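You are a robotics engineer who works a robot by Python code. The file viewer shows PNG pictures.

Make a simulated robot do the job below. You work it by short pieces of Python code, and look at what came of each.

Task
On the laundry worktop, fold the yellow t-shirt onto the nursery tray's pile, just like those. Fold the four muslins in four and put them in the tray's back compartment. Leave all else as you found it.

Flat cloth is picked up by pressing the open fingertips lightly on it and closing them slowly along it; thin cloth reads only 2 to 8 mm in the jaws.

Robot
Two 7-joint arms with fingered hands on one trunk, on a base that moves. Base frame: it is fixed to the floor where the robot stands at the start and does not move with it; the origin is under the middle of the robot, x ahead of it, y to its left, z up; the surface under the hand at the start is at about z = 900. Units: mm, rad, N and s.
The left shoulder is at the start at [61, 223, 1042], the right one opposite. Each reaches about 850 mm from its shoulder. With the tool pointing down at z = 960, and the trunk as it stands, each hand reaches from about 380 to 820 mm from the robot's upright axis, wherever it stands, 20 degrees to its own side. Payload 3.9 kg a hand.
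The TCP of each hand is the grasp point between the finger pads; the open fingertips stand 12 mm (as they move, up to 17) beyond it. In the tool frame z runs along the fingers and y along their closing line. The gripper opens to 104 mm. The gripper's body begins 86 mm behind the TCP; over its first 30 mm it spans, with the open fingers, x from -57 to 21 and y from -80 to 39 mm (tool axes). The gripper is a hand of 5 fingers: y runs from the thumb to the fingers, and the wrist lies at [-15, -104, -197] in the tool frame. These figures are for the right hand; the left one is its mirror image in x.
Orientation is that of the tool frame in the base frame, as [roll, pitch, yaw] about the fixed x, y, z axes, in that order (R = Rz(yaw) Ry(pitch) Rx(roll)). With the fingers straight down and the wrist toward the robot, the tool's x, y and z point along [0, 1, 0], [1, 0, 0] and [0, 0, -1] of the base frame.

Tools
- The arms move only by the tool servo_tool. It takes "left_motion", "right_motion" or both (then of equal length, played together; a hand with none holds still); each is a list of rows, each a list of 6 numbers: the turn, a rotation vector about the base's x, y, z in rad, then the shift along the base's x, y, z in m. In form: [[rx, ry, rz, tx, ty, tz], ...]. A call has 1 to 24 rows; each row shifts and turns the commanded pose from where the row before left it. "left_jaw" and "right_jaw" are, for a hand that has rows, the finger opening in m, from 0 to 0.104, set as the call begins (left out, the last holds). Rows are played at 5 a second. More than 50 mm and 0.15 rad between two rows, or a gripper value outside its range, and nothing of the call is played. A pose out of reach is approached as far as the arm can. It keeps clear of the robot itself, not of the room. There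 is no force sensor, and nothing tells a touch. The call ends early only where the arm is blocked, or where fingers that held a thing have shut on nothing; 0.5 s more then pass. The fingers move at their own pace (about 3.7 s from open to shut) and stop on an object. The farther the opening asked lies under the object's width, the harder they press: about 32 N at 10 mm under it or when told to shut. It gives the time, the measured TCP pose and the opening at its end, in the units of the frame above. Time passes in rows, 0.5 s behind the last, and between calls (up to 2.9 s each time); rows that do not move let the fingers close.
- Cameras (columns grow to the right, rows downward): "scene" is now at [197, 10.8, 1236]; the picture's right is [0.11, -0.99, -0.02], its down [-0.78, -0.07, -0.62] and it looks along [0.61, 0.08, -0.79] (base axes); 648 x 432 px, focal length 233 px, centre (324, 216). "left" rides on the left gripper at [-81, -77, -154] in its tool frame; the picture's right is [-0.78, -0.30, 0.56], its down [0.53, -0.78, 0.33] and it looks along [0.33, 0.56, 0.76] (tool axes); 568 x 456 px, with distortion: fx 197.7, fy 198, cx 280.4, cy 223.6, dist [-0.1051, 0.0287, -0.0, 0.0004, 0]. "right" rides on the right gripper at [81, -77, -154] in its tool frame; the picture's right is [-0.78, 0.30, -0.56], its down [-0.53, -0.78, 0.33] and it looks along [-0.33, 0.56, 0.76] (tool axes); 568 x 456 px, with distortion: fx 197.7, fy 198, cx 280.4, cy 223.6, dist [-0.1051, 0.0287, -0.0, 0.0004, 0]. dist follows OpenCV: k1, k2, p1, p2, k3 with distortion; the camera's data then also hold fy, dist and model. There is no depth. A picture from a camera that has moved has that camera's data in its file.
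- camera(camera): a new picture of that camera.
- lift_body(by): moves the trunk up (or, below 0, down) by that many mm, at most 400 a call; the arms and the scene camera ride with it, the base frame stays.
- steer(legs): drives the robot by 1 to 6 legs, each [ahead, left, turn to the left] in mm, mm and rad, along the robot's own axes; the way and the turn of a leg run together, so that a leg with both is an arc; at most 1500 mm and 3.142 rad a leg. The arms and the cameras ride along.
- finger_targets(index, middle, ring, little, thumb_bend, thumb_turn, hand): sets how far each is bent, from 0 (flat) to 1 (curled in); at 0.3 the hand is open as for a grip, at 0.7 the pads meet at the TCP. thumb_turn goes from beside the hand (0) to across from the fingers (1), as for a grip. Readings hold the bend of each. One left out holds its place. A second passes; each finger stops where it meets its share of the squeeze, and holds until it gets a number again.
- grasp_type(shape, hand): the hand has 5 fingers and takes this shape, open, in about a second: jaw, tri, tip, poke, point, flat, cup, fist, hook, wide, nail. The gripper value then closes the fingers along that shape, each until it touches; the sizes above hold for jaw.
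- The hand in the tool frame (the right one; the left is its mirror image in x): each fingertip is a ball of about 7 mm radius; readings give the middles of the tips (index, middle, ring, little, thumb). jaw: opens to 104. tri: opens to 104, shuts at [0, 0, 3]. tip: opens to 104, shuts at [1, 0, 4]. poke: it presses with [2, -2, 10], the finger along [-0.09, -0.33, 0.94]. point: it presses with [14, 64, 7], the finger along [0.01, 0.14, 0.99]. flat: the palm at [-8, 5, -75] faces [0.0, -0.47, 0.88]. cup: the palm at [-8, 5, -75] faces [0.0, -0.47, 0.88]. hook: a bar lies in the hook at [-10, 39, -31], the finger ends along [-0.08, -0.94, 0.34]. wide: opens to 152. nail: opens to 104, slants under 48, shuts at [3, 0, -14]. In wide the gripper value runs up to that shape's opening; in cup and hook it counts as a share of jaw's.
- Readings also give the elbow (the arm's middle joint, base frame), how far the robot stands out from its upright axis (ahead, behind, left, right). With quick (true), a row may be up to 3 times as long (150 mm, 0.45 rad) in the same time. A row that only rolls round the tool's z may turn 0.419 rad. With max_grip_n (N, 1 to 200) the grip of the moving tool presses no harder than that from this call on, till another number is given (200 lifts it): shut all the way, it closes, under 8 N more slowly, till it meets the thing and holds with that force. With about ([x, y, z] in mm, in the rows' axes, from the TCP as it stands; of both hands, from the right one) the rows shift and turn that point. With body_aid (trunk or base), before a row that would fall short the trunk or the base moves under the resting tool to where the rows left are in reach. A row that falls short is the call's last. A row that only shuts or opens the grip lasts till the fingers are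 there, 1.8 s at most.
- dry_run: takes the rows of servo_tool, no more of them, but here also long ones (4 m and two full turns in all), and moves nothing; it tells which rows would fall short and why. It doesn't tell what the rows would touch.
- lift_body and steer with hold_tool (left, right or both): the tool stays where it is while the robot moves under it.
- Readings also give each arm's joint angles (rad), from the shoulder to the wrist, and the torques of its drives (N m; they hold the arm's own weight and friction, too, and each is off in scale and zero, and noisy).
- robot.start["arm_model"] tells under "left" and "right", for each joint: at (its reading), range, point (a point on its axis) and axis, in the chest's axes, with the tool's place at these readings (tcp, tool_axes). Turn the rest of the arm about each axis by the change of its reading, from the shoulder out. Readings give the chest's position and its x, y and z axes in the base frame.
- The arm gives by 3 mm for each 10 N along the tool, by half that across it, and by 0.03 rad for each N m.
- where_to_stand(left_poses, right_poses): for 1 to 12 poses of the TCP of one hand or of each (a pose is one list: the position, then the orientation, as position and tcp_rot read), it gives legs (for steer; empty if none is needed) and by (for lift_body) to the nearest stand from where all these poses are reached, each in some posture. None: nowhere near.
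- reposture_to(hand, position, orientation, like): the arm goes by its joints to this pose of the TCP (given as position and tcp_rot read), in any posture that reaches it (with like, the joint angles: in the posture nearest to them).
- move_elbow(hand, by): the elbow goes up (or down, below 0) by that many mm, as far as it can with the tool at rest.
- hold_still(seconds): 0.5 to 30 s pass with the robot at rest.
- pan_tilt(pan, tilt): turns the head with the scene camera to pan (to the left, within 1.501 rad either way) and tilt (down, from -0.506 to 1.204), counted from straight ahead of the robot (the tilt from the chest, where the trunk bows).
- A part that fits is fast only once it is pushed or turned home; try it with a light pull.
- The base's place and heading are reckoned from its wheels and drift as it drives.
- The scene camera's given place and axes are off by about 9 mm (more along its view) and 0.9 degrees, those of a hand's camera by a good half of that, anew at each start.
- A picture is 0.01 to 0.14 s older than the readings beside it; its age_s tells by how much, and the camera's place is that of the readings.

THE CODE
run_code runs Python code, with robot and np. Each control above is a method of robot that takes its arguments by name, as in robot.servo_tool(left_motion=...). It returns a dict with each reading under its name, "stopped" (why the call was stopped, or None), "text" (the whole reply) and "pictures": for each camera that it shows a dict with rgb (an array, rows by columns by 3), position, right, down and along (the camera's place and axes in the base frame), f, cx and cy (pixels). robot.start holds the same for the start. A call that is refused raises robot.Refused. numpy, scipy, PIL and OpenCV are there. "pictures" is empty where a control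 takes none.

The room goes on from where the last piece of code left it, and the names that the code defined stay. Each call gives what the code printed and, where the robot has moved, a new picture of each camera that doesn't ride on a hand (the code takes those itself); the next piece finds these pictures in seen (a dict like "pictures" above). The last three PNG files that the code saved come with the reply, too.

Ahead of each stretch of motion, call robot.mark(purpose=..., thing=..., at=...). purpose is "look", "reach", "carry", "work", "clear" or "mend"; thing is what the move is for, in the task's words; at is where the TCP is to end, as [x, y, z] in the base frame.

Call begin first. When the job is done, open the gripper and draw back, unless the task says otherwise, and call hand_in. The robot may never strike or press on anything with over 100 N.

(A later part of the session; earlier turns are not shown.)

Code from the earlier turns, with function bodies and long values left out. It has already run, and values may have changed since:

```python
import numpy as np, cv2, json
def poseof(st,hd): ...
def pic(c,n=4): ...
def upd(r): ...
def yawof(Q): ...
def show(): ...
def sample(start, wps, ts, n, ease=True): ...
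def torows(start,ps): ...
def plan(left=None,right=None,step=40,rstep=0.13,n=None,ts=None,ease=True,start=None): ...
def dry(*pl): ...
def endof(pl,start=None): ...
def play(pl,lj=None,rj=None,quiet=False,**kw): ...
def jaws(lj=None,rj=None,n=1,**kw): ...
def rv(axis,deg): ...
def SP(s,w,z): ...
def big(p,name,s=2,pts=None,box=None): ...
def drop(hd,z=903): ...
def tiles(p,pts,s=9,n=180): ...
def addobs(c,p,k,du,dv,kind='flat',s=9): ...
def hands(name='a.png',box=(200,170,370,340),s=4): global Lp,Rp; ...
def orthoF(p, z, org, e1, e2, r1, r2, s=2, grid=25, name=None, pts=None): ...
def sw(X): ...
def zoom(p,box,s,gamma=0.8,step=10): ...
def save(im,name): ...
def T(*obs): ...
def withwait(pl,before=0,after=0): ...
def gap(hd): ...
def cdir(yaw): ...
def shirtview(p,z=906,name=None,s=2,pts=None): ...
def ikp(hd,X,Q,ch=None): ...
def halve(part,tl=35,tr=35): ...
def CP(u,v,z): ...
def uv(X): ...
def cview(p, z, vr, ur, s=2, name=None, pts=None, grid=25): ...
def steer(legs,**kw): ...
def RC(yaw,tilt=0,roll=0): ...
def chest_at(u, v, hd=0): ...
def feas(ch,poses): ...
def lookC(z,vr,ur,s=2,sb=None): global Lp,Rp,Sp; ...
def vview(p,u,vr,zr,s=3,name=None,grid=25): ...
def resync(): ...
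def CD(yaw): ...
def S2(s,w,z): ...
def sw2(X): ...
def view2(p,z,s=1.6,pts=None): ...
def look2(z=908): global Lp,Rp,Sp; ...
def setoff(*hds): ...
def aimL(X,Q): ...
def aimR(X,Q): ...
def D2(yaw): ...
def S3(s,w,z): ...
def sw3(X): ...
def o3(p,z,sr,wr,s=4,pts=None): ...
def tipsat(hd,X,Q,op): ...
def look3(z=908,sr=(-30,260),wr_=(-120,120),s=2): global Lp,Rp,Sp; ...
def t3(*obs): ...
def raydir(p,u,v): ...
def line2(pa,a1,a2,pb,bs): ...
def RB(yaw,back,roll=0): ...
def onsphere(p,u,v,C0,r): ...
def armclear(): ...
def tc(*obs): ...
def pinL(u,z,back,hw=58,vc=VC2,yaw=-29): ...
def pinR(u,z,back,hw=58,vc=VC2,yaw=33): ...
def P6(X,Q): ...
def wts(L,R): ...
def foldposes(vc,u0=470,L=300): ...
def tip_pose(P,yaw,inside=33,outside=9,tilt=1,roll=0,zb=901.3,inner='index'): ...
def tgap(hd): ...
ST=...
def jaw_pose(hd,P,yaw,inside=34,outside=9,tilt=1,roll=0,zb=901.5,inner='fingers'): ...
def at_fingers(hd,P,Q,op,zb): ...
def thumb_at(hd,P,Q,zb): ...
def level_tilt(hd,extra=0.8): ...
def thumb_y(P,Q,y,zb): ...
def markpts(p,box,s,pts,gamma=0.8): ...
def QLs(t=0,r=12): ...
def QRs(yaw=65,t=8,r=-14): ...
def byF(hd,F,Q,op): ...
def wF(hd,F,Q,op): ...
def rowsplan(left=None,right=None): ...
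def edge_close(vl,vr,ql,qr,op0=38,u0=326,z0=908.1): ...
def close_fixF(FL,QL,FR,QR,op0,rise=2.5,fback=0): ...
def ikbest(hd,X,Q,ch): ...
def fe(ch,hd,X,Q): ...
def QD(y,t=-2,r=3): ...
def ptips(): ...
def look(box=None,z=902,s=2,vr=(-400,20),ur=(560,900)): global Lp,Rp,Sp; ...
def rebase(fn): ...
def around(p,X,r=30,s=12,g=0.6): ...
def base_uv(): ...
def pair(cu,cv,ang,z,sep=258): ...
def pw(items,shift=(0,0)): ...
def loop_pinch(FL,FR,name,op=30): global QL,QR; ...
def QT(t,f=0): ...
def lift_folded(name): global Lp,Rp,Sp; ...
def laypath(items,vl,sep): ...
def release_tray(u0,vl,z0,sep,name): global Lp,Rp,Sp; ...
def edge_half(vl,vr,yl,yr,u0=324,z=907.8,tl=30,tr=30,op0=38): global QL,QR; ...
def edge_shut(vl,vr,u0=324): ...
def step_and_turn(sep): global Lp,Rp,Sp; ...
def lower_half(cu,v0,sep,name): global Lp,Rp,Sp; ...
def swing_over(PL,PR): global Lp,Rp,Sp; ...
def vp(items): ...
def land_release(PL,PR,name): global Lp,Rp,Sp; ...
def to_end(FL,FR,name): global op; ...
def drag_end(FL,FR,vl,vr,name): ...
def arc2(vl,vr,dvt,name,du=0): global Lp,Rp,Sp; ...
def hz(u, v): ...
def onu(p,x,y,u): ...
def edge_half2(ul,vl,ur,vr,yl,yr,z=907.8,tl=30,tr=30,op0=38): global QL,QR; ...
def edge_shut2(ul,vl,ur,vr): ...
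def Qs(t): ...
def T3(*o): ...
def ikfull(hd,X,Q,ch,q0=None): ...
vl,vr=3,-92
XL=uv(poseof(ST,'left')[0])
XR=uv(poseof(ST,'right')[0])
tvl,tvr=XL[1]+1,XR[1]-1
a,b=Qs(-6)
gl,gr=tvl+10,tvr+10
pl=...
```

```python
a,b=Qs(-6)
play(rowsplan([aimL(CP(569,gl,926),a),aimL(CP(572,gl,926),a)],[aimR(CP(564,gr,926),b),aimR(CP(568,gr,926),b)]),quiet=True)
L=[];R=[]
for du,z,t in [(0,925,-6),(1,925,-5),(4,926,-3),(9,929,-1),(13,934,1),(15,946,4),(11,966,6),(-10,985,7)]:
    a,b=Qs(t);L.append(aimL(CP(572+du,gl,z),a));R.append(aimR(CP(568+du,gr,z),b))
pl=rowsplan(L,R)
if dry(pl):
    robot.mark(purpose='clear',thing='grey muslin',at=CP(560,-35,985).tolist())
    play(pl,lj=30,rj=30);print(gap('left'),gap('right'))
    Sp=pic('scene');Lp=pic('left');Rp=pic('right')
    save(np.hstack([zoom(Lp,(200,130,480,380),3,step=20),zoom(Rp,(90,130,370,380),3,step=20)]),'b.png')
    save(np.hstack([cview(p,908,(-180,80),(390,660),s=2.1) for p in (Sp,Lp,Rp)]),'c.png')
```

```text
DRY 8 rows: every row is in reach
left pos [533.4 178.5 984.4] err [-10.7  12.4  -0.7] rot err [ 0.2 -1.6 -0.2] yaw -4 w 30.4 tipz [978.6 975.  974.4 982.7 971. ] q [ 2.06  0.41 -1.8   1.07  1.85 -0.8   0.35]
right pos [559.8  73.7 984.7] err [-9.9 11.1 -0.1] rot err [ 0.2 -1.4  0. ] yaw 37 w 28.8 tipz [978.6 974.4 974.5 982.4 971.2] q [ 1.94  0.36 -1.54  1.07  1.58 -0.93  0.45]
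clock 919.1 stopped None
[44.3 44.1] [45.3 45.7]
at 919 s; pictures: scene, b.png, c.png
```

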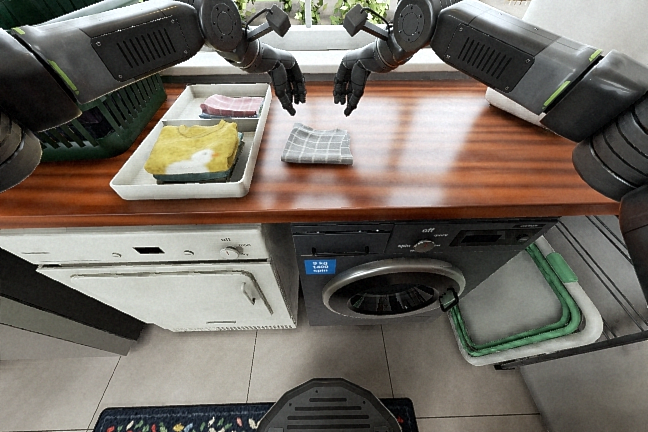

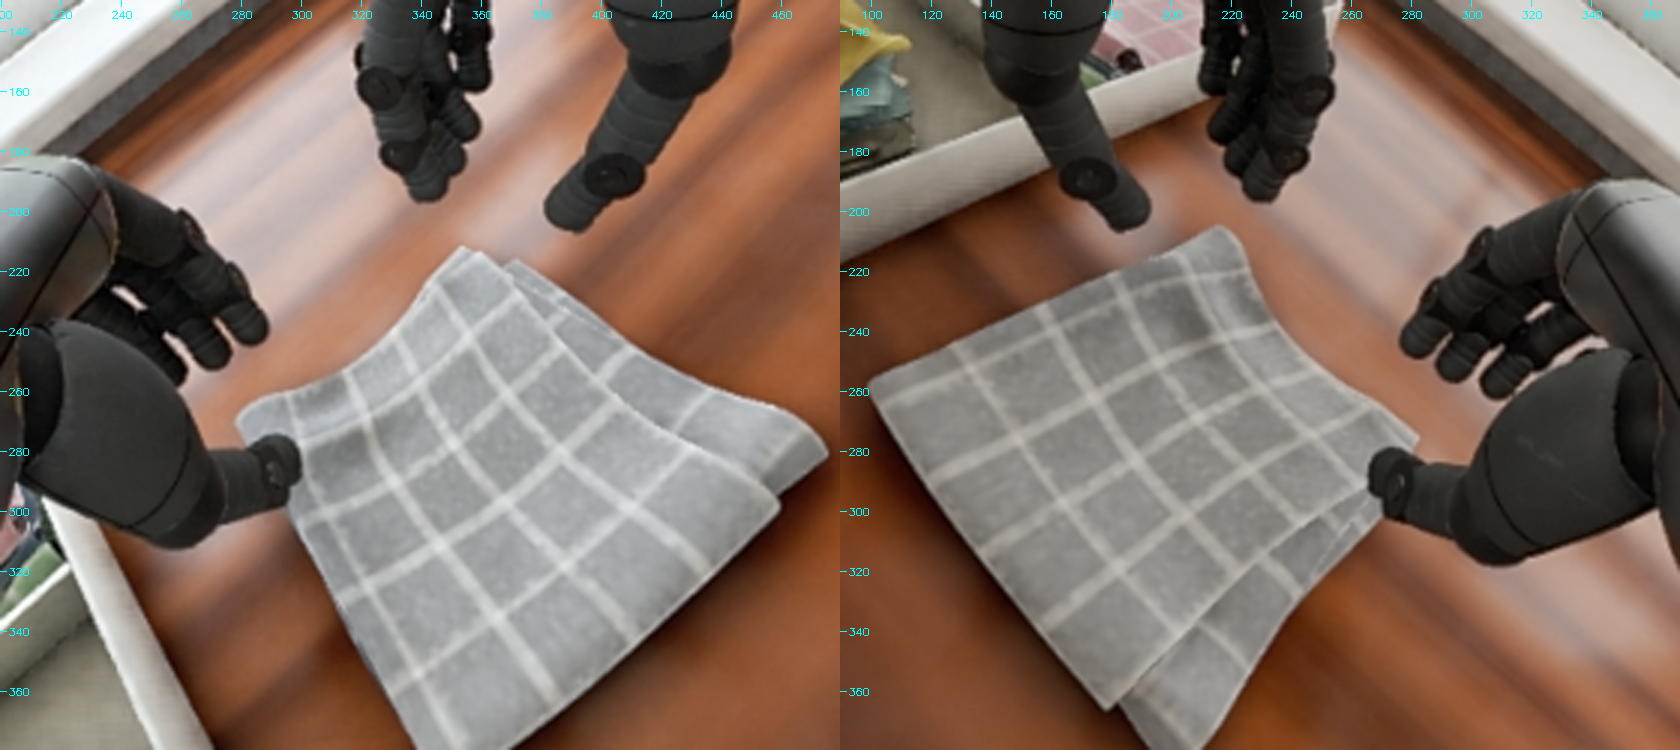

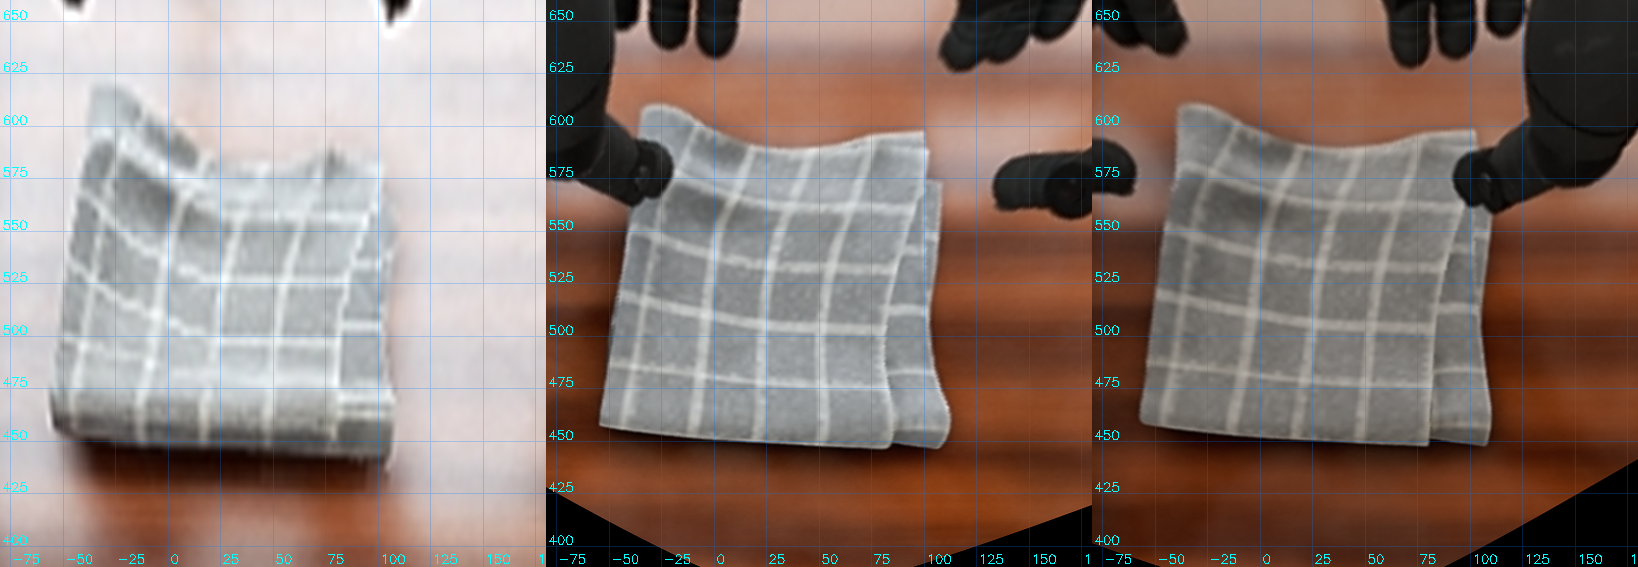

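```python
setoff()
loop_pinch((484,33),(479,-62),'grey muslin',op=34)
```

```text
OFF {'left': array([ 10.7, -12.4,   0.7]), 'right': array([  9.9, -11.1,   0.1])}
DRY 6 rows: every row is in reach
OFF {'left': array([ 10.2, -12.1,   0.5]), 'right': array([ 10.9, -12. ,   0.3])}
left [[480.7, 24.0, 912.9], [486.7, 40.6, 912.9], [493.3, 56.6, 916.3], [498.1, 70.5, 927.5], [437.8, 46.9, 908.6]]
right [[475.3, -54.7, 913.3], [484.4, -69.3, 911.9], [494.5, -82.7, 914.1], [503.2, -96.4, 925.0], [438.4, -86.7, 909.4]]
left pos [444.7 166.2 917. ] err [-10.   12.1  -0.4] rot err [ 0.2 -1.3 -0.5] yaw -3 w 0.0 tipz [906.6 905.4 907.7 921.2 904.8] q [ 2.21  0.52 -2.05  1.62  1.41 -0.76  0.92]
right pos [469.   70.9 917.2] err [-9.5 11.2  0. ] rot err [ 0.7 -1.2  0.3] yaw 49 w 0.0 tipz [906.9 905.  908.  918.4 905.6] q [ 1.9   0.48 -1.62  1.49  1.43 -0.9   0.56]
clock 924.0 stopped None
[13.5 10.7] [13.6 13.2]
at 924 s; pictures: scene, a.png, b.png
```

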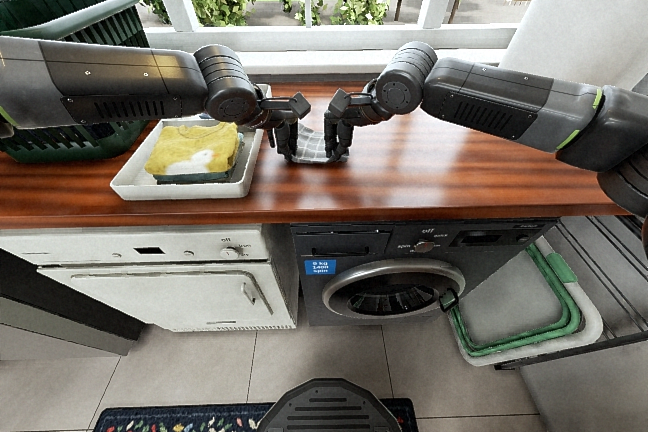

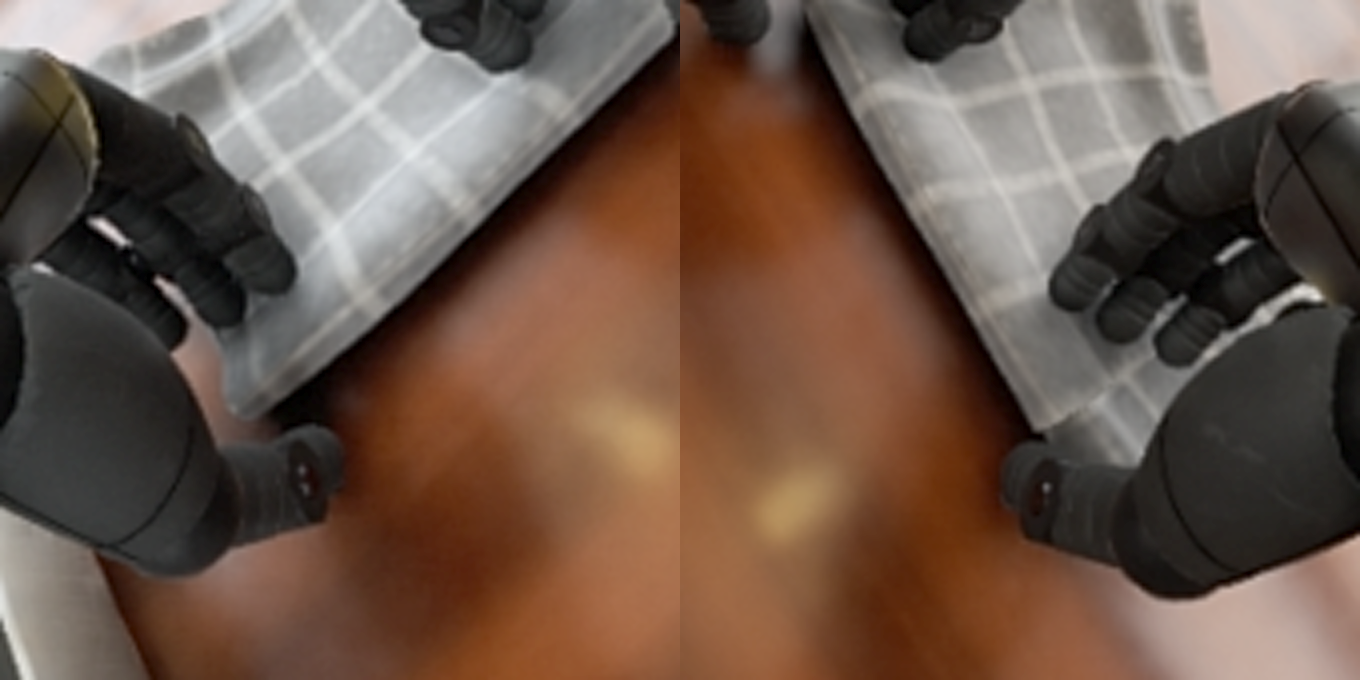

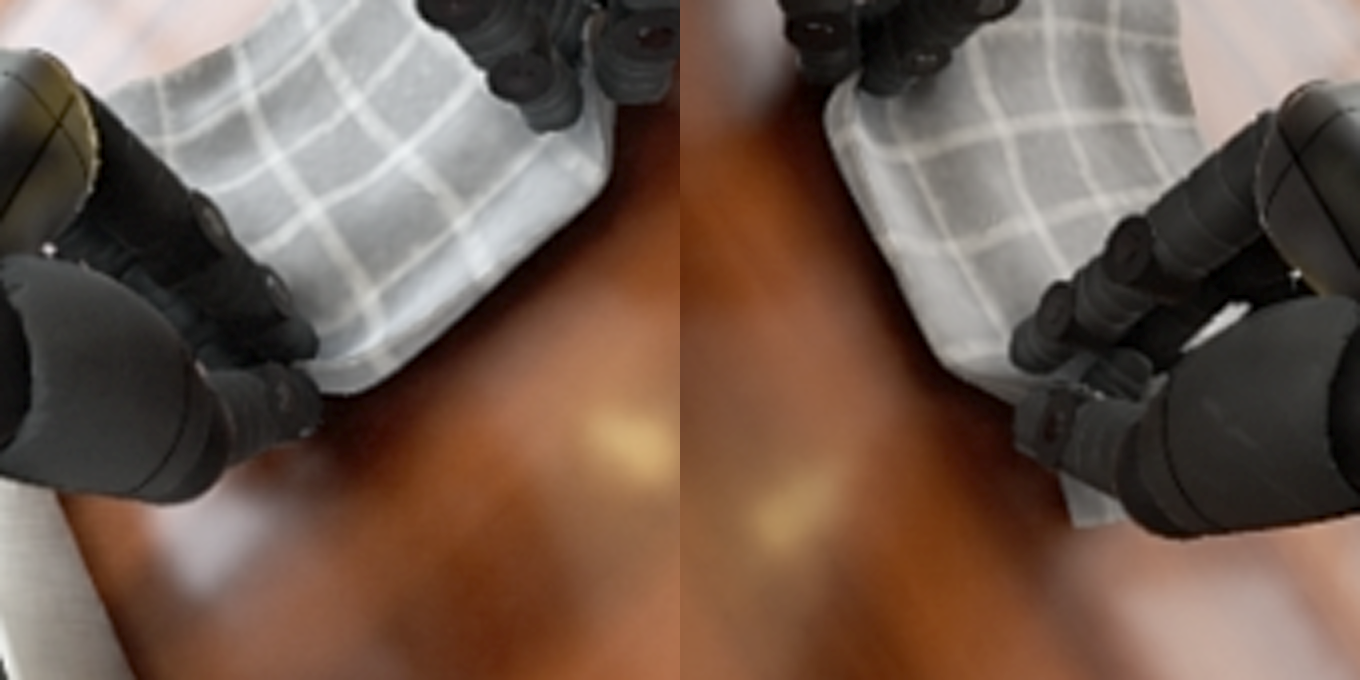

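```python
XL=uv(poseof(ST,'left')[0]);XR=uv(poseof(ST,'right')[0]);print(XL,XR)
def liftw(items):
    Lw=[];Rw=[]
    for du,dv,z,t,f in items:
        Lw.append(aimL(CP(XL[0]+du,XL[1]+1+dv,z),RC(-19+14*f,t,-2+2*f)));Rw.append(aimR(CP(XR[0]+du,XR[1]-1+dv,z),RC(33+10*f,t,6+4*f)))
    return plan(left=Lw,right=Rw,step=25)
pl=liftw([(4,0,945,10,0),(30,0,1000,17,.27)])
if dry(pl):
    robot.mark(purpose='carry',thing='grey muslin',at=CP(642,207,972).tolist())
    play(pl);print(gap('left'),gap('right'))
    Sp=pic('scene');Lp=pic('left');Rp=pic('right')
    save(np.hstack([zoom(Sp,(260,80,380,180),6,gamma=0.7,step=20),zoom(Lp,(260,160,460,360),3,step=20),zoom(Rp,(160,170,360,370),3,step=20)]),'b.png')
```

```text
[474.  33. 917.] [470. -65. 917.]
DRY 5 rows: every row is in reach
left pos [473.6 175.7 999.9] err [-10.2  12.   -0.6] rot err [ 0.3 -1.2 -0.7] yaw 1 w 0.0 tipz [ 989.9  988.4  990.8 1003.2  986.7] q [ 2.31  0.54 -2.02  1.63  1.22 -0.75  1.09]
right pos [ 499.3   78.5 1000.5] err [-9.7 11.7  0.2] rot err [ 0.6 -1.2  0.2] yaw 50 w 0.0 tipz [ 991.3  989.1  990.6 1000.9  986.8] q [ 1.95  0.52 -1.53  1.46  1.44 -0.79  0.48]
clock 925.7 stopped None
[13.2 10.5] [13.6 14.7]
at 926 s; pictures: scene, b.png
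```

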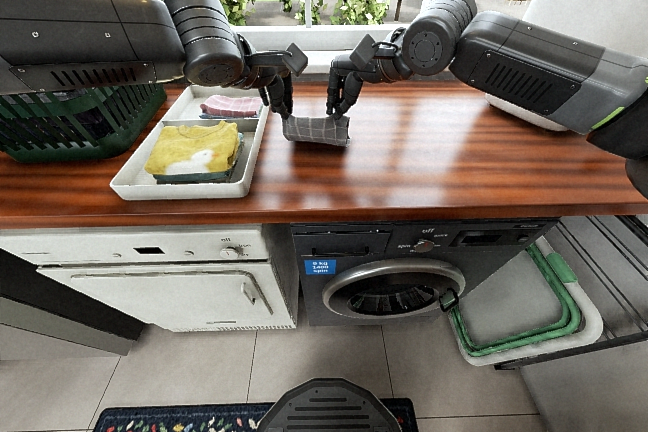

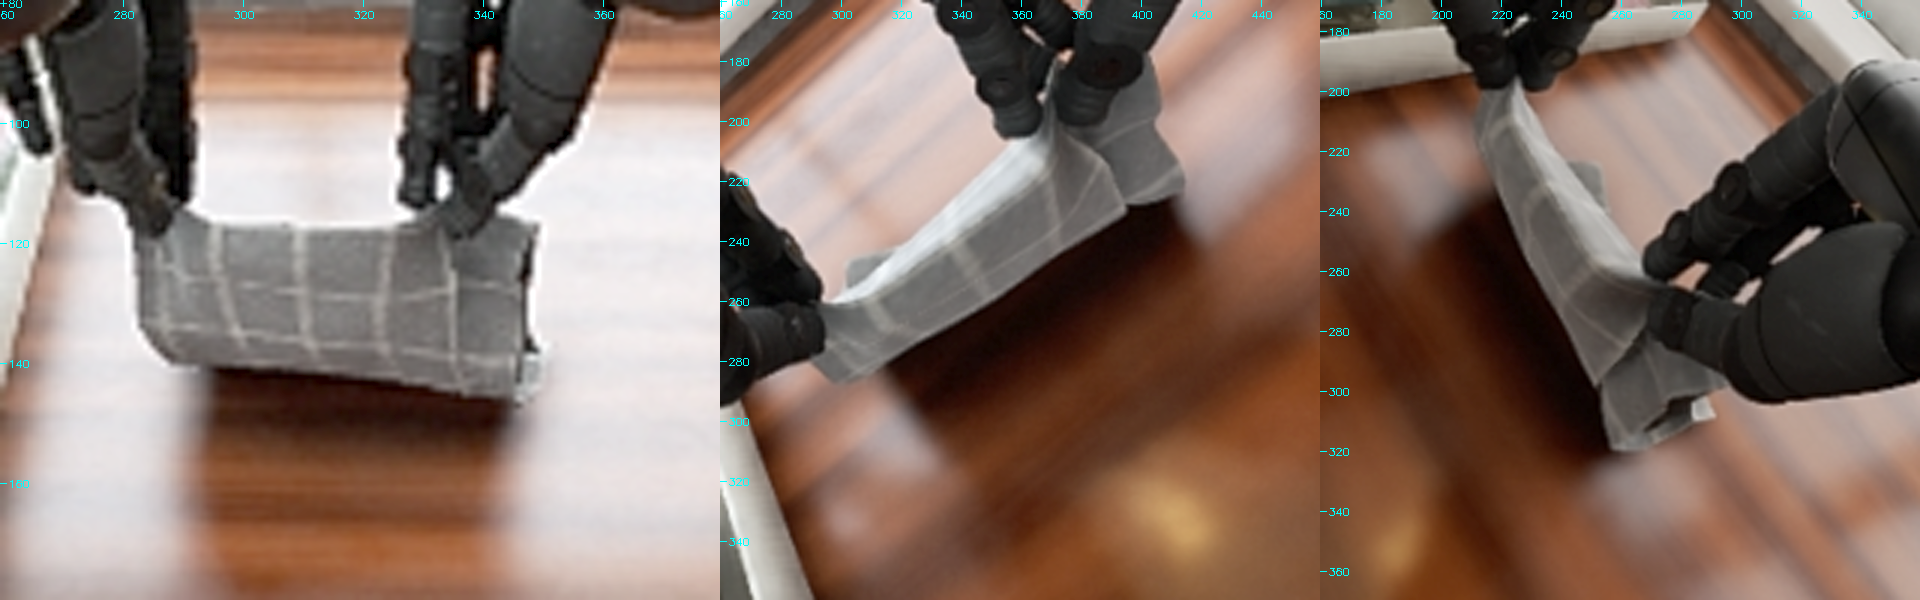

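```python
pl=liftw([(68,2,1084,25,.7),(97,6,1140,29,1)])
if dry(pl):
    play(pl);setoff();print(gap('left'),gap('right'),armclear())
    Sp=pic('scene');Lp=pic('left');Rp=pic('right')
    save(np.hstack([zoom(Sp,(250,0,370,140),5,gamma=0.7,step=20),zoom(Lp,(260,150,480,383),3,step=20,gamma=0.65)[:699].repeat(1,0)[:699] if False else cv2.resize(zoom(Lp,(260,150,480,383),3,step=20,gamma=0.65),(660,700)),cv2.resize(zoom(Rp,(140,160,340,393),3,step=20,gamma=0.65),(600,700))]),'b.png')
```

```text
DRY 8 rows: every row is in reach
left pos [ 536.2  200.  1139.8] err [-10.1  11.6  -0.7] rot err [ 0.6 -1.2 -0.5] yaw 11 w 0.0 tipz [1130.4 1129.4 1131.5 1143.5 1125.3] q [ 2.41  0.38 -1.97  1.3   1.22 -0.83  1.08]
right pos [ 562.   103.  1139.9] err [-9.5 11.5 -0.4] rot err [ 0.4 -1.3 -0.2] yaw 54 w 0.0 tipz [1132.1 1129.2 1128.5 1137.8 1124.7] q [ 2.    0.32 -1.28  0.92  1.77 -0.85 -0.06]
clock 928.1 stopped None
OFF {'left': array([ 10.1, -11.6,   0.7]), 'right': array([  9.5, -11.5,   0.4])}
[11.3 10.5] [13.6 14.7] (array([ 384.,   72., 1258.]), array([ 160.,  278., 1225.]), 340)
at 928 s; pictures: scene, b.png
```

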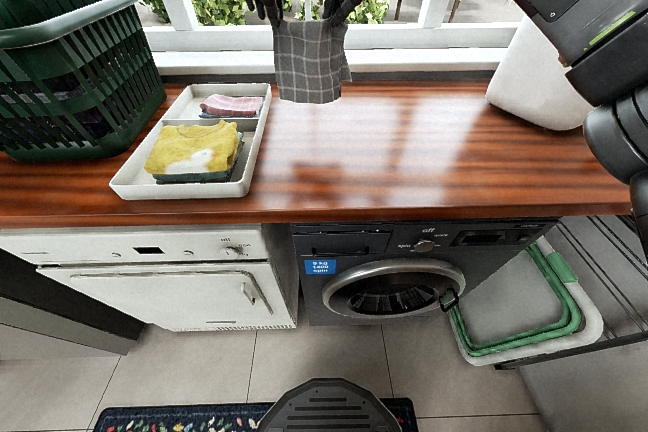

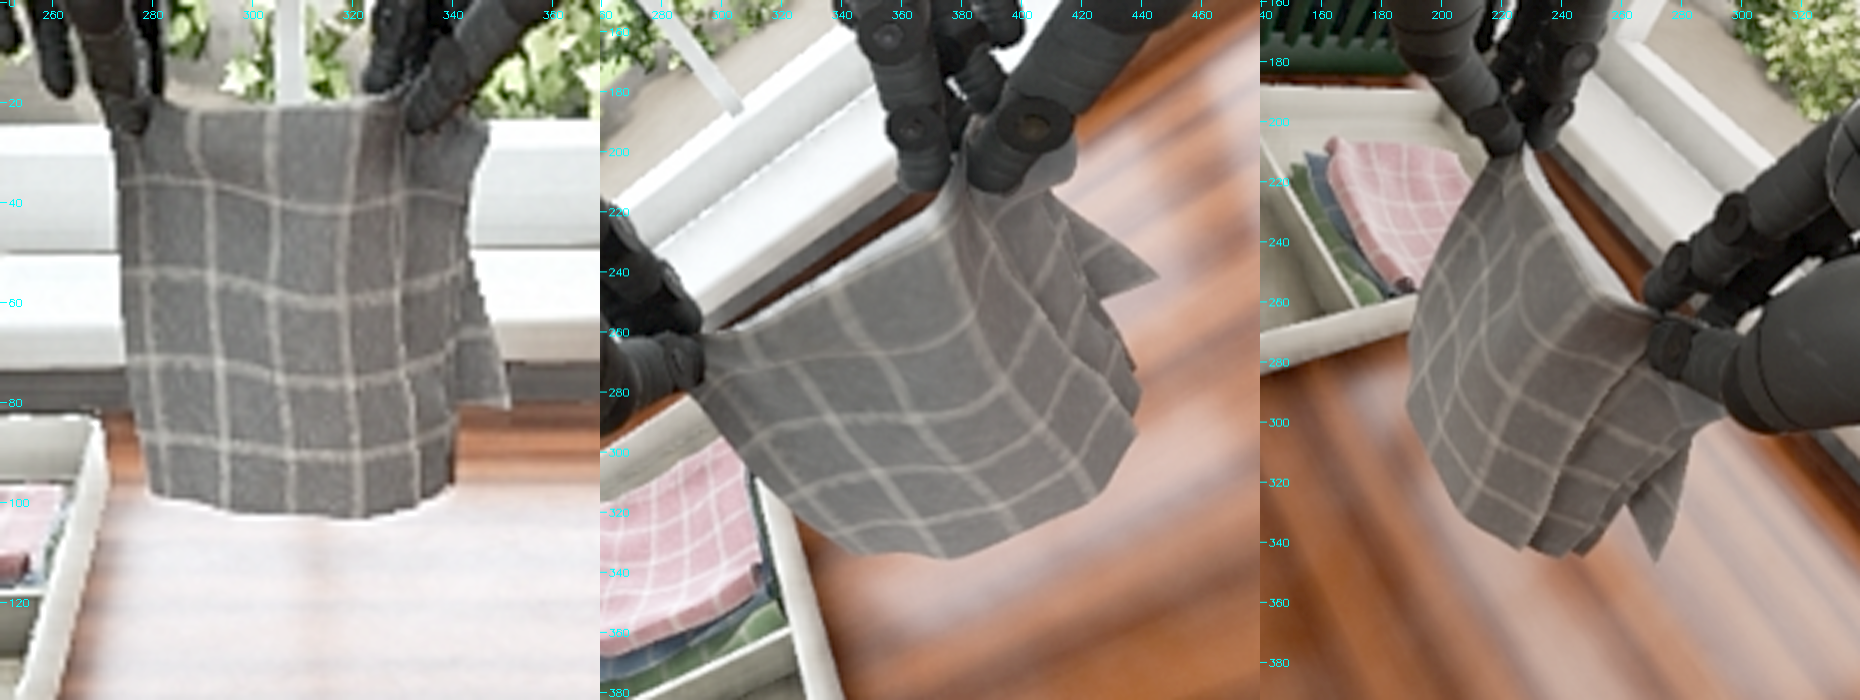

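```python
bu,bv=base_uv()
steer([[-18-bu,55-bv,0.288-ST['robot x, y, heading'][2]]]);setoff()
XL=uv(poseof(ST,'left')[0]);XR=uv(poseof(ST,'right')[0]);print(base_uv(),XL,XR,gap('left'),gap('right'),armclear())
sep=100
pl=plan(left=[aimL(CP(742,260,1140),RC(-4,31,0))],right=[aimR(CP(742,260-sep,1140),RC(42,35,9))],step=25)
if dry(pl):
    play(pl);print(armclear())
    r=robot.move_elbow(hand='left',by=60);upd(r);show();setoff();print(armclear(),gap('left'),gap('right'))
    Sp=pic('scene');Lp=pic('left');Rp=pic('right')
    save(np.hstack([zoom(Lp,(220,130,480,400),3,step=20),zoom(Rp,(100,130,360,400),3,step=20)]),'b.png')
    save(np.hstack([cview(p,932,(90,360),(580,820),s=2.2) for p in (Sp,Lp,Rp)]),'a.png')
```

```text
base [-132.4   -91.8     0.29] -> [-33.1   50.7    0.29] None
left pos [ 635.8  340.5 1140.7] err [-9.8  9.6  0.2] rot err [ 0.7 -1.3 -0.3] yaw 11 w 0.0 tipz [1131.3 1130.4 1132.4 1144.5 1126.2] q [ 2.46  0.42 -1.96  1.38  1.2  -0.87  1.12]
right pos [ 661.4  243.4 1140.3] err [-9.4  9.4 -0. ] rot err [ 0.5 -1.1  0.3] yaw 55 w 0.0 tipz [1132.5 1129.5 1128.8 1138.  1125.1] q [ 2.03  0.38 -1.29  1.04  1.75 -0.85  0.03]
clock 930.6 stopped None
OFF {'left': array([ 9.8, -9.6, -0.2]), 'right': array([ 9.4, -9.4,  0. ])}
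[-17.33735525  58.01306847] [ 706.  146. 1141.] [ 703.   46. 1140.] [11.3 10.5] [13.6 14.7] (array([ 519.,  177., 1258.]), array([ 282.,  394., 1235.]), 190)
DRY 6 rows: every row is in reach
left pos [ 637.3  459.4 1140.2] err [-10.1   8.9   0.4] rot err [ 0.6 -1.1 -0.6] yaw 12 w 0.0 tipz [1131.8 1130.  1131.9 1143.8 1125.5] q [ 2.41  0.6  -1.96  1.3   1.25 -0.73  0.87]
right pos [ 665.5  363.6 1139.9] err [-9.9  8.8 -0.1] rot err [ 0.2 -1.1  0.4] yaw 53 w 0.0 tipz [1132.4 1130.  1128.9 1138.1 1124. ] q [ 2.04  0.06 -1.35  0.72  1.71 -0.66  0.02]
clock 933.7 stopped None
(array([ 550.,  289., 1252.]), array([ 271.,  449., 1207.]), 126)
left pos [ 637.4  458.9 1140.7] err [-10.    8.4   0.9] rot err [ 0.6 -1.1 -0.6] yaw 12 w 0.0 tipz [1132.3 1130.5 1132.4 1144.3 1126. ] q [ 2.67  0.42 -2.5   1.29  1.57 -0.42  0.96]
right pos [ 665.2  363.4 1140.3] err [-10.2   8.6   0.3] rot err [ 0.2 -1.1  0.4] yaw 53 w 0.0 tipz [1132.8 1130.4 1129.3 1138.5 1124.4] q [ 2.04  0.05 -1.35  0.72  1.71 -0.66  0.01]
clock 935.1 stopped None
OFF {'left': array([10. , -8.4, -0.9]), 'right': array([10.2, -8.6, -0.3])}
(array([ 550.,  289., 1252.]), array([ 241.,  401., 1273.]), 154) [12.5 10.5] [13.6 14.7]
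at 935 s; pictures: scene, b.png, a.png
```

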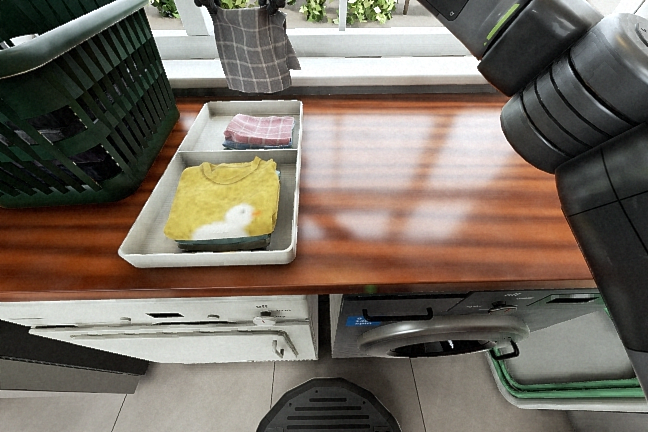

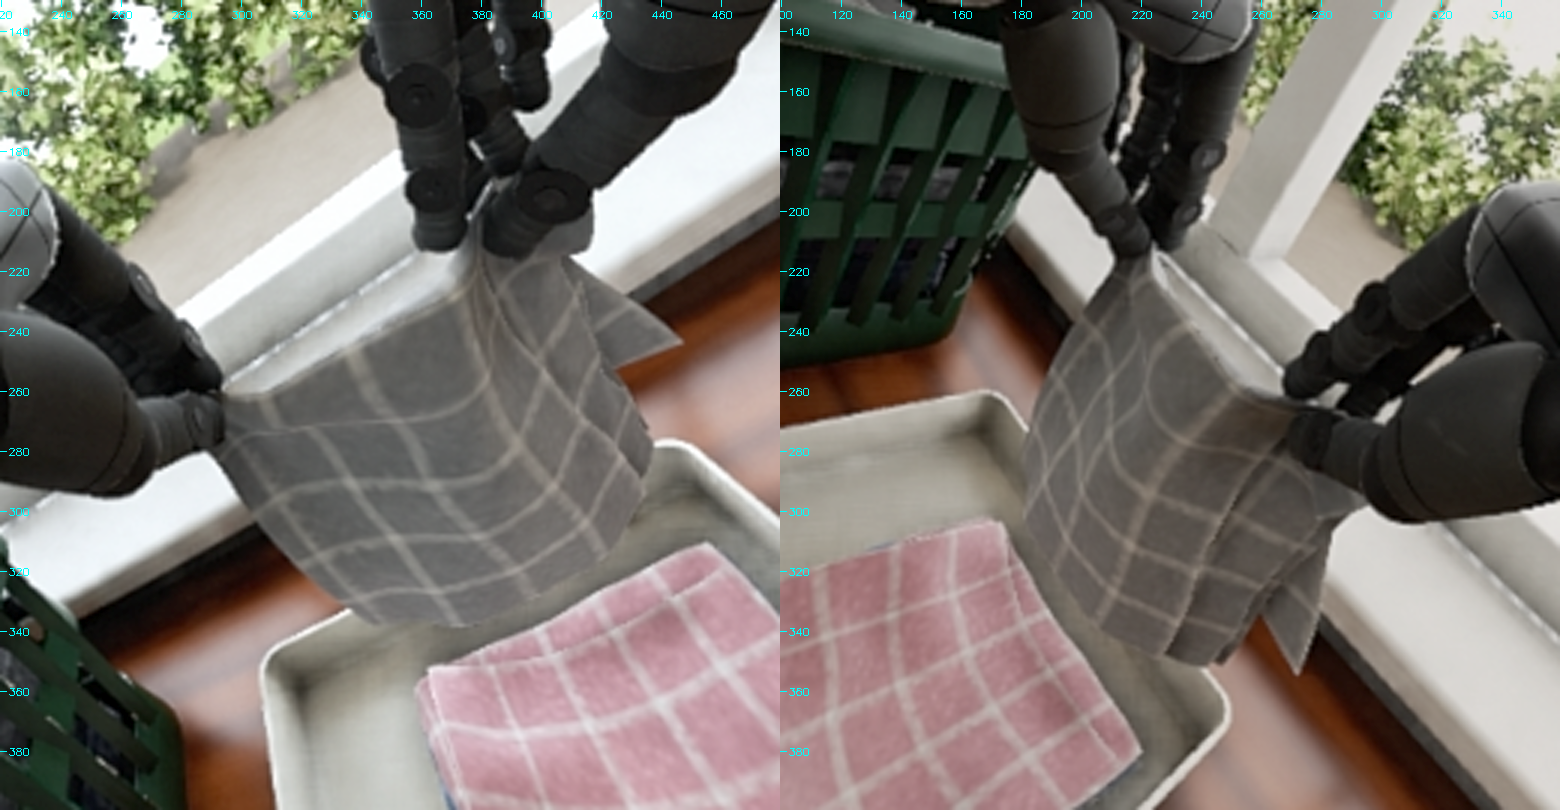

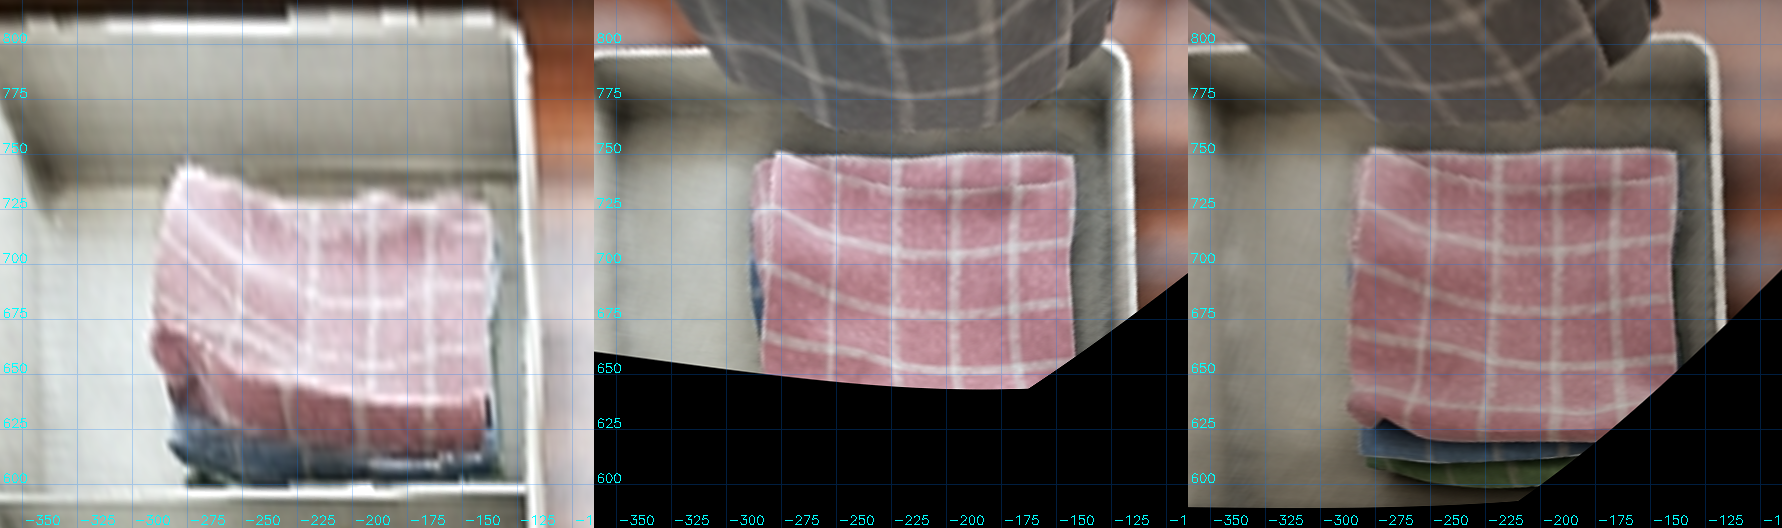

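```python
Sp=pic('scene');Lp=pic('left');Rp=pic('right')
save(zoom(Sp,(100,40,500,340),2.5,step=20),'a.png')
save(np.hstack([zoom(Lp,(120,60,480,420),2.0,step=20),zoom(Rp,(90,60,450,420),2.0,step=20)]),'b.png')
vl=262
pl=laypath([(752,1098,32,0,36),(745,1074,32,0,35),(717,1049,30,.2,31),(681,1016,25,.3,25),(657,994,20,.5,20),(642,973,14,.6,14)],vl,sep)
print(dry(pl), len(pl[1]['left']))
print(gap('left'),gap('right'),armclear())
```

```text
DRY 15 rows: every row is in reach
True 15
[12.5 10.5] [13.6 14.7] (array([ 550.,  289., 1252.]), array([ 241.,  401., 1273.]), 154)
at 935 s; pictures: scene, a.png, b.png
```

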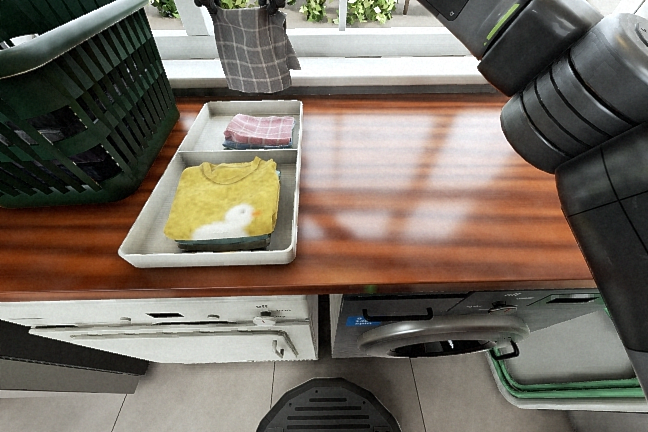

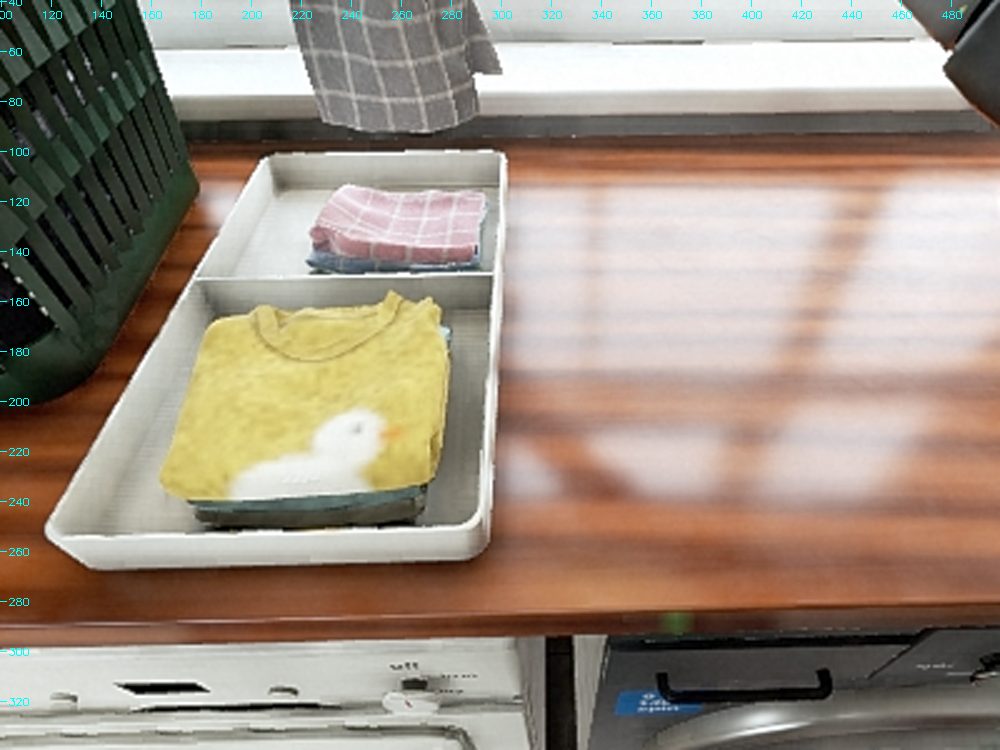

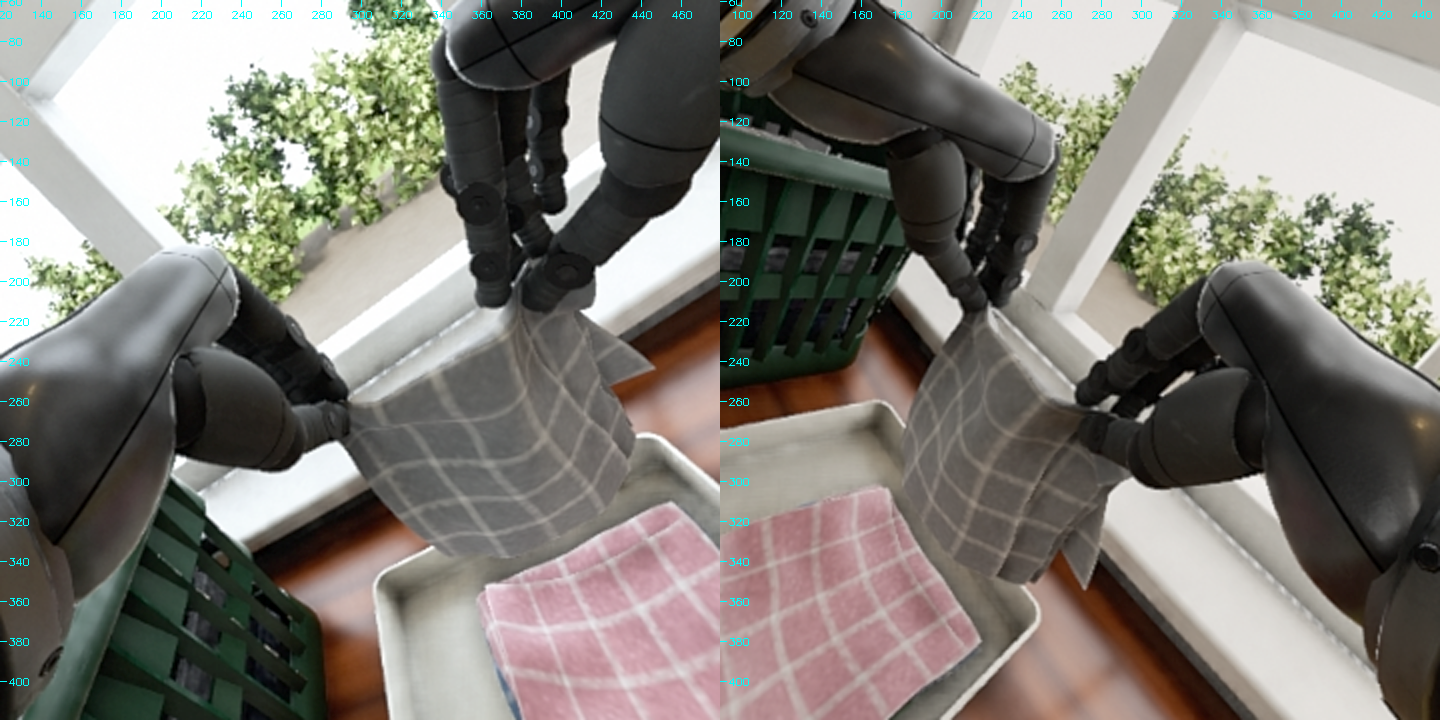

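```python
try:
    print('corner',tc([(Lp,(447,244)),(Rp,(274,353)),(Sp,(299.5,69))]))
except Exception as e: print(e)
```

```text
tuple indices must be integers or slices, not str
at 935 s; pictures: none, as the robot has not moved
```

```python
print('corner',tc((Lp,(447,244)),(Rp,(274,353)),(Sp,(299.5,69))))
print('corner LR',tc((Lp,(447,244)),(Rp,(274,353))))
print('hem right front',tc((Lp,(410,314)),(Rp,(242,351))))
print('hem right front',tc((Lp,(428,298)),(Rp,(242,351))))
print('hem left',tc((Lp,(345,336)),(Sp,(229,89))))
save(np.hstack([zoom(Lp,(320,200,470,360),4.5,step=10),zoom(Rp,(170,210,320,370),4.5,step=10)]),'b.png')
save(np.hstack([cview(Lp,938,(70,380),(580,840),s=2),cview(Rp,938,(70,380),(580,840),s=2)]),'c.png')
```

```text
Traceback (most recent call last):
  File "code340", line 1, in <module>
    print('corner',tc((Lp,(447,244)),(Rp,(274,353)),(Sp,(299.5,69))))
                   ~~^^^^^^^^^^^^^^^^^^^^^^^^^^^^^^^^^^^^^^^^^^^^^^^
  File "code107", line 3, in tc
    X,e=T(*obs); return [float(x) for x in uv(X)], np.round(e,1)
        ~^^^^^^
  File "code22", line 3, in T
    X,e=tri(obs);return X,e
        ~~~^^^^^
  File "code2", line 26, in tri
    for p,u,v in obs:
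        ^^^^^
ValueError: not enough values to unpack (expected 3, got 2)
at 935 s; pictures: none, as the robot has not moved
```

```python
print('corner',tc((Lp,447,244),(Rp,274,353),(Sp,299.5,69)))
print('corner LR',tc((Lp,447,244),(Rp,274,353)))
print('hem right front',tc((Lp,410,314),(Rp,242,351)))
print('hem right front',tc((Lp,428,298),(Rp,242,351)))
print('hem left',tc((Lp,345,336),(Sp,229,89)))
save(np.hstack([zoom(Lp,(320,200,470,360),4.5,step=10),zoom(Rp,(170,210,320,370),4.5,step=10)]),'b.png')
save(np.hstack([cview(Lp,938,(70,380),(580,840),s=2),cview(Rp,938,(70,380),(580,840),s=2)]),'c.png')
```

```text
corner ([770.0, 115.0, 1022.0], array([2. , 3.5, 3.3]))
corner LR ([771.0, 113.0, 1022.0], array([2.3, 2.3]))
hem right front ([834.0, 175.0, 864.0], array([25., 25.]))
hem right front ([793.0, 154.0, 932.0], array([11.6, 11.6]))
hem left ([748.0, 278.0, 989.0], array([2.9, 2.9]))
at 935 s; pictures: b.png, c.png
```

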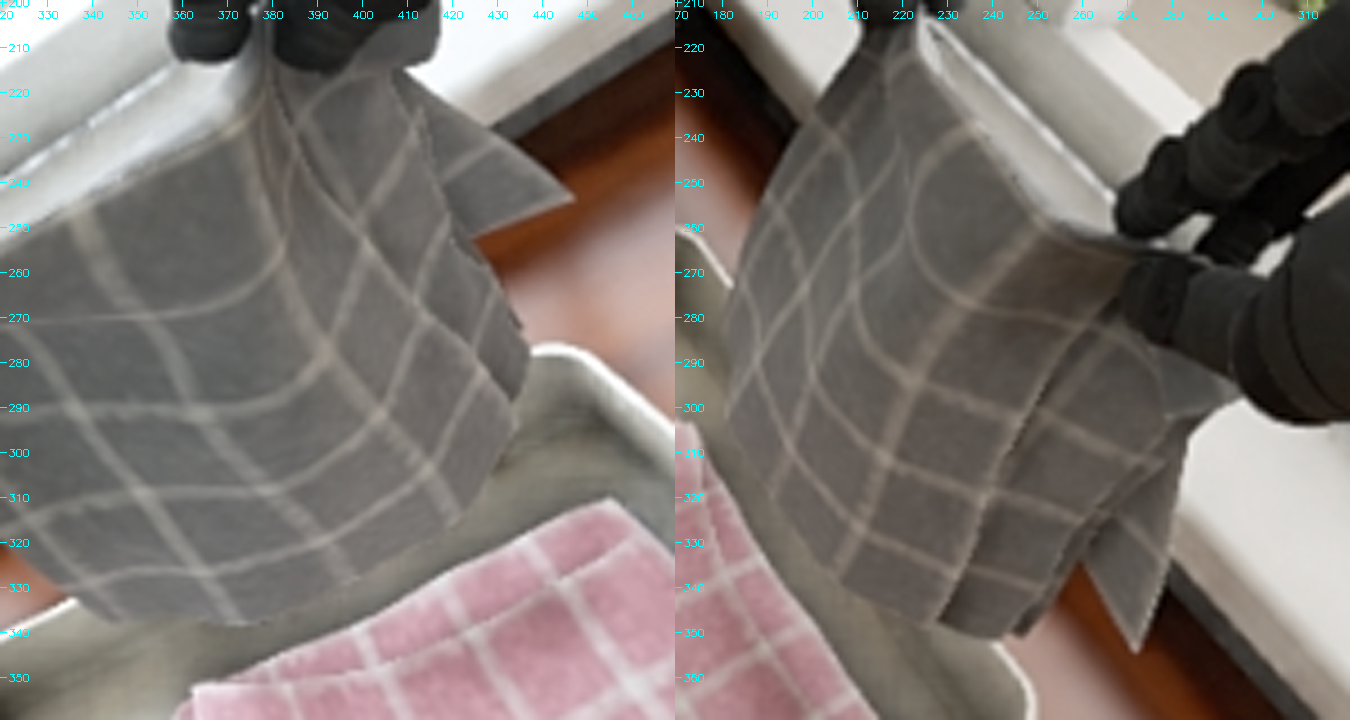

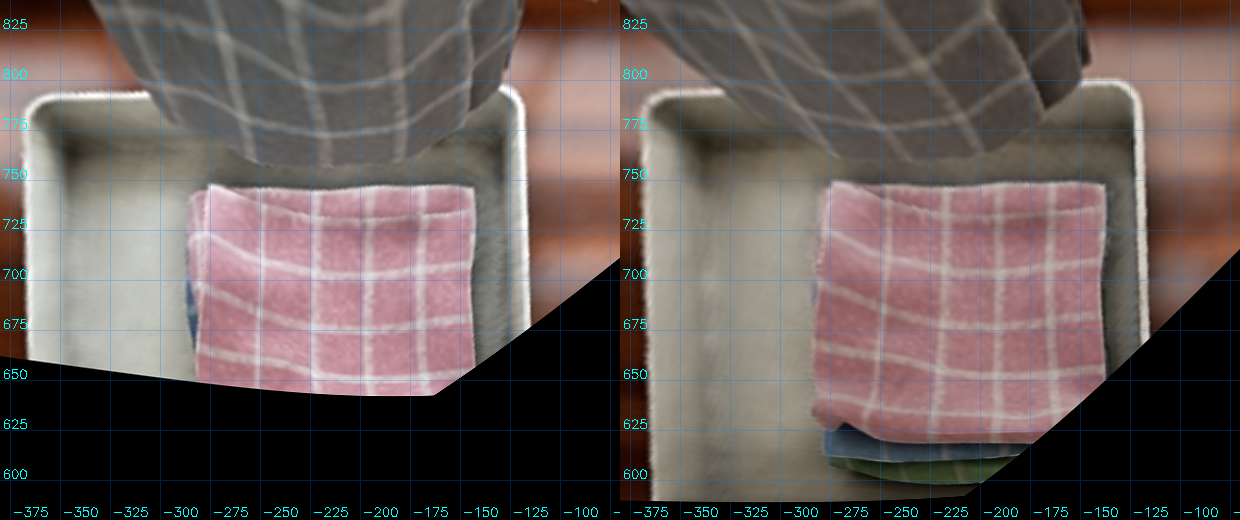

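```python
vl=269
pl=laypath([(750,1098,32,0,36),(743,1074,32,0,35),(716,1049,30,.2,31),(680,1016,25,.3,25),(656,994,20,.5,20),(641,973,14,.6,14)],vl,sep)
if dry(pl):
    robot.mark(purpose='carry',thing='grey muslin',at=CP(641,vl-50,973).tolist())
    play(pl)
    print(gap('left'),gap('right'),armclear())
    Sp=pic('scene');Lp=pic('left');Rp=pic('right')
    save(np.hstack([zoom(Lp,(220,130,480,380),3,step=20),zoom(Rp,(100,130,360,380),3,step=20)]),'b.png')
    save(np.hstack([cview(Lp,938,(90,360),(580,820),s=3),cview(Rp,938,(90,360),(580,820),s=3)]),'a.png')
```

```text
DRY 15 rows: every row is in reach
left pos [537.8 441.  972.4] err [-10.5   9.5   0.3] rot err [ 0.4 -1.5 -0.6] yaw 11 w 0.0 tipz [962.5 961.  963.9 976.7 959.5] q [ 2.4   0.79 -2.14  1.76  1.18 -0.81  1.09]
right pos [567.4 345.  972.7] err [-9.5  9.5 -0. ] rot err [ 0.4 -1.1  0.5] yaw 55 w 0.0 tipz [963.4 960.7 962.3 972.2 959.5] q [ 2.03  0.2  -1.69  1.25  1.54 -0.71  0.54]
clock 939.9 stopped None
[12.5 10.5] [13.6 14.7] (array([ 490.,  299., 1134.]), array([ 242.,  501., 1178.]), 88)
at 940 s; pictures: scene, b.png, a.png
```

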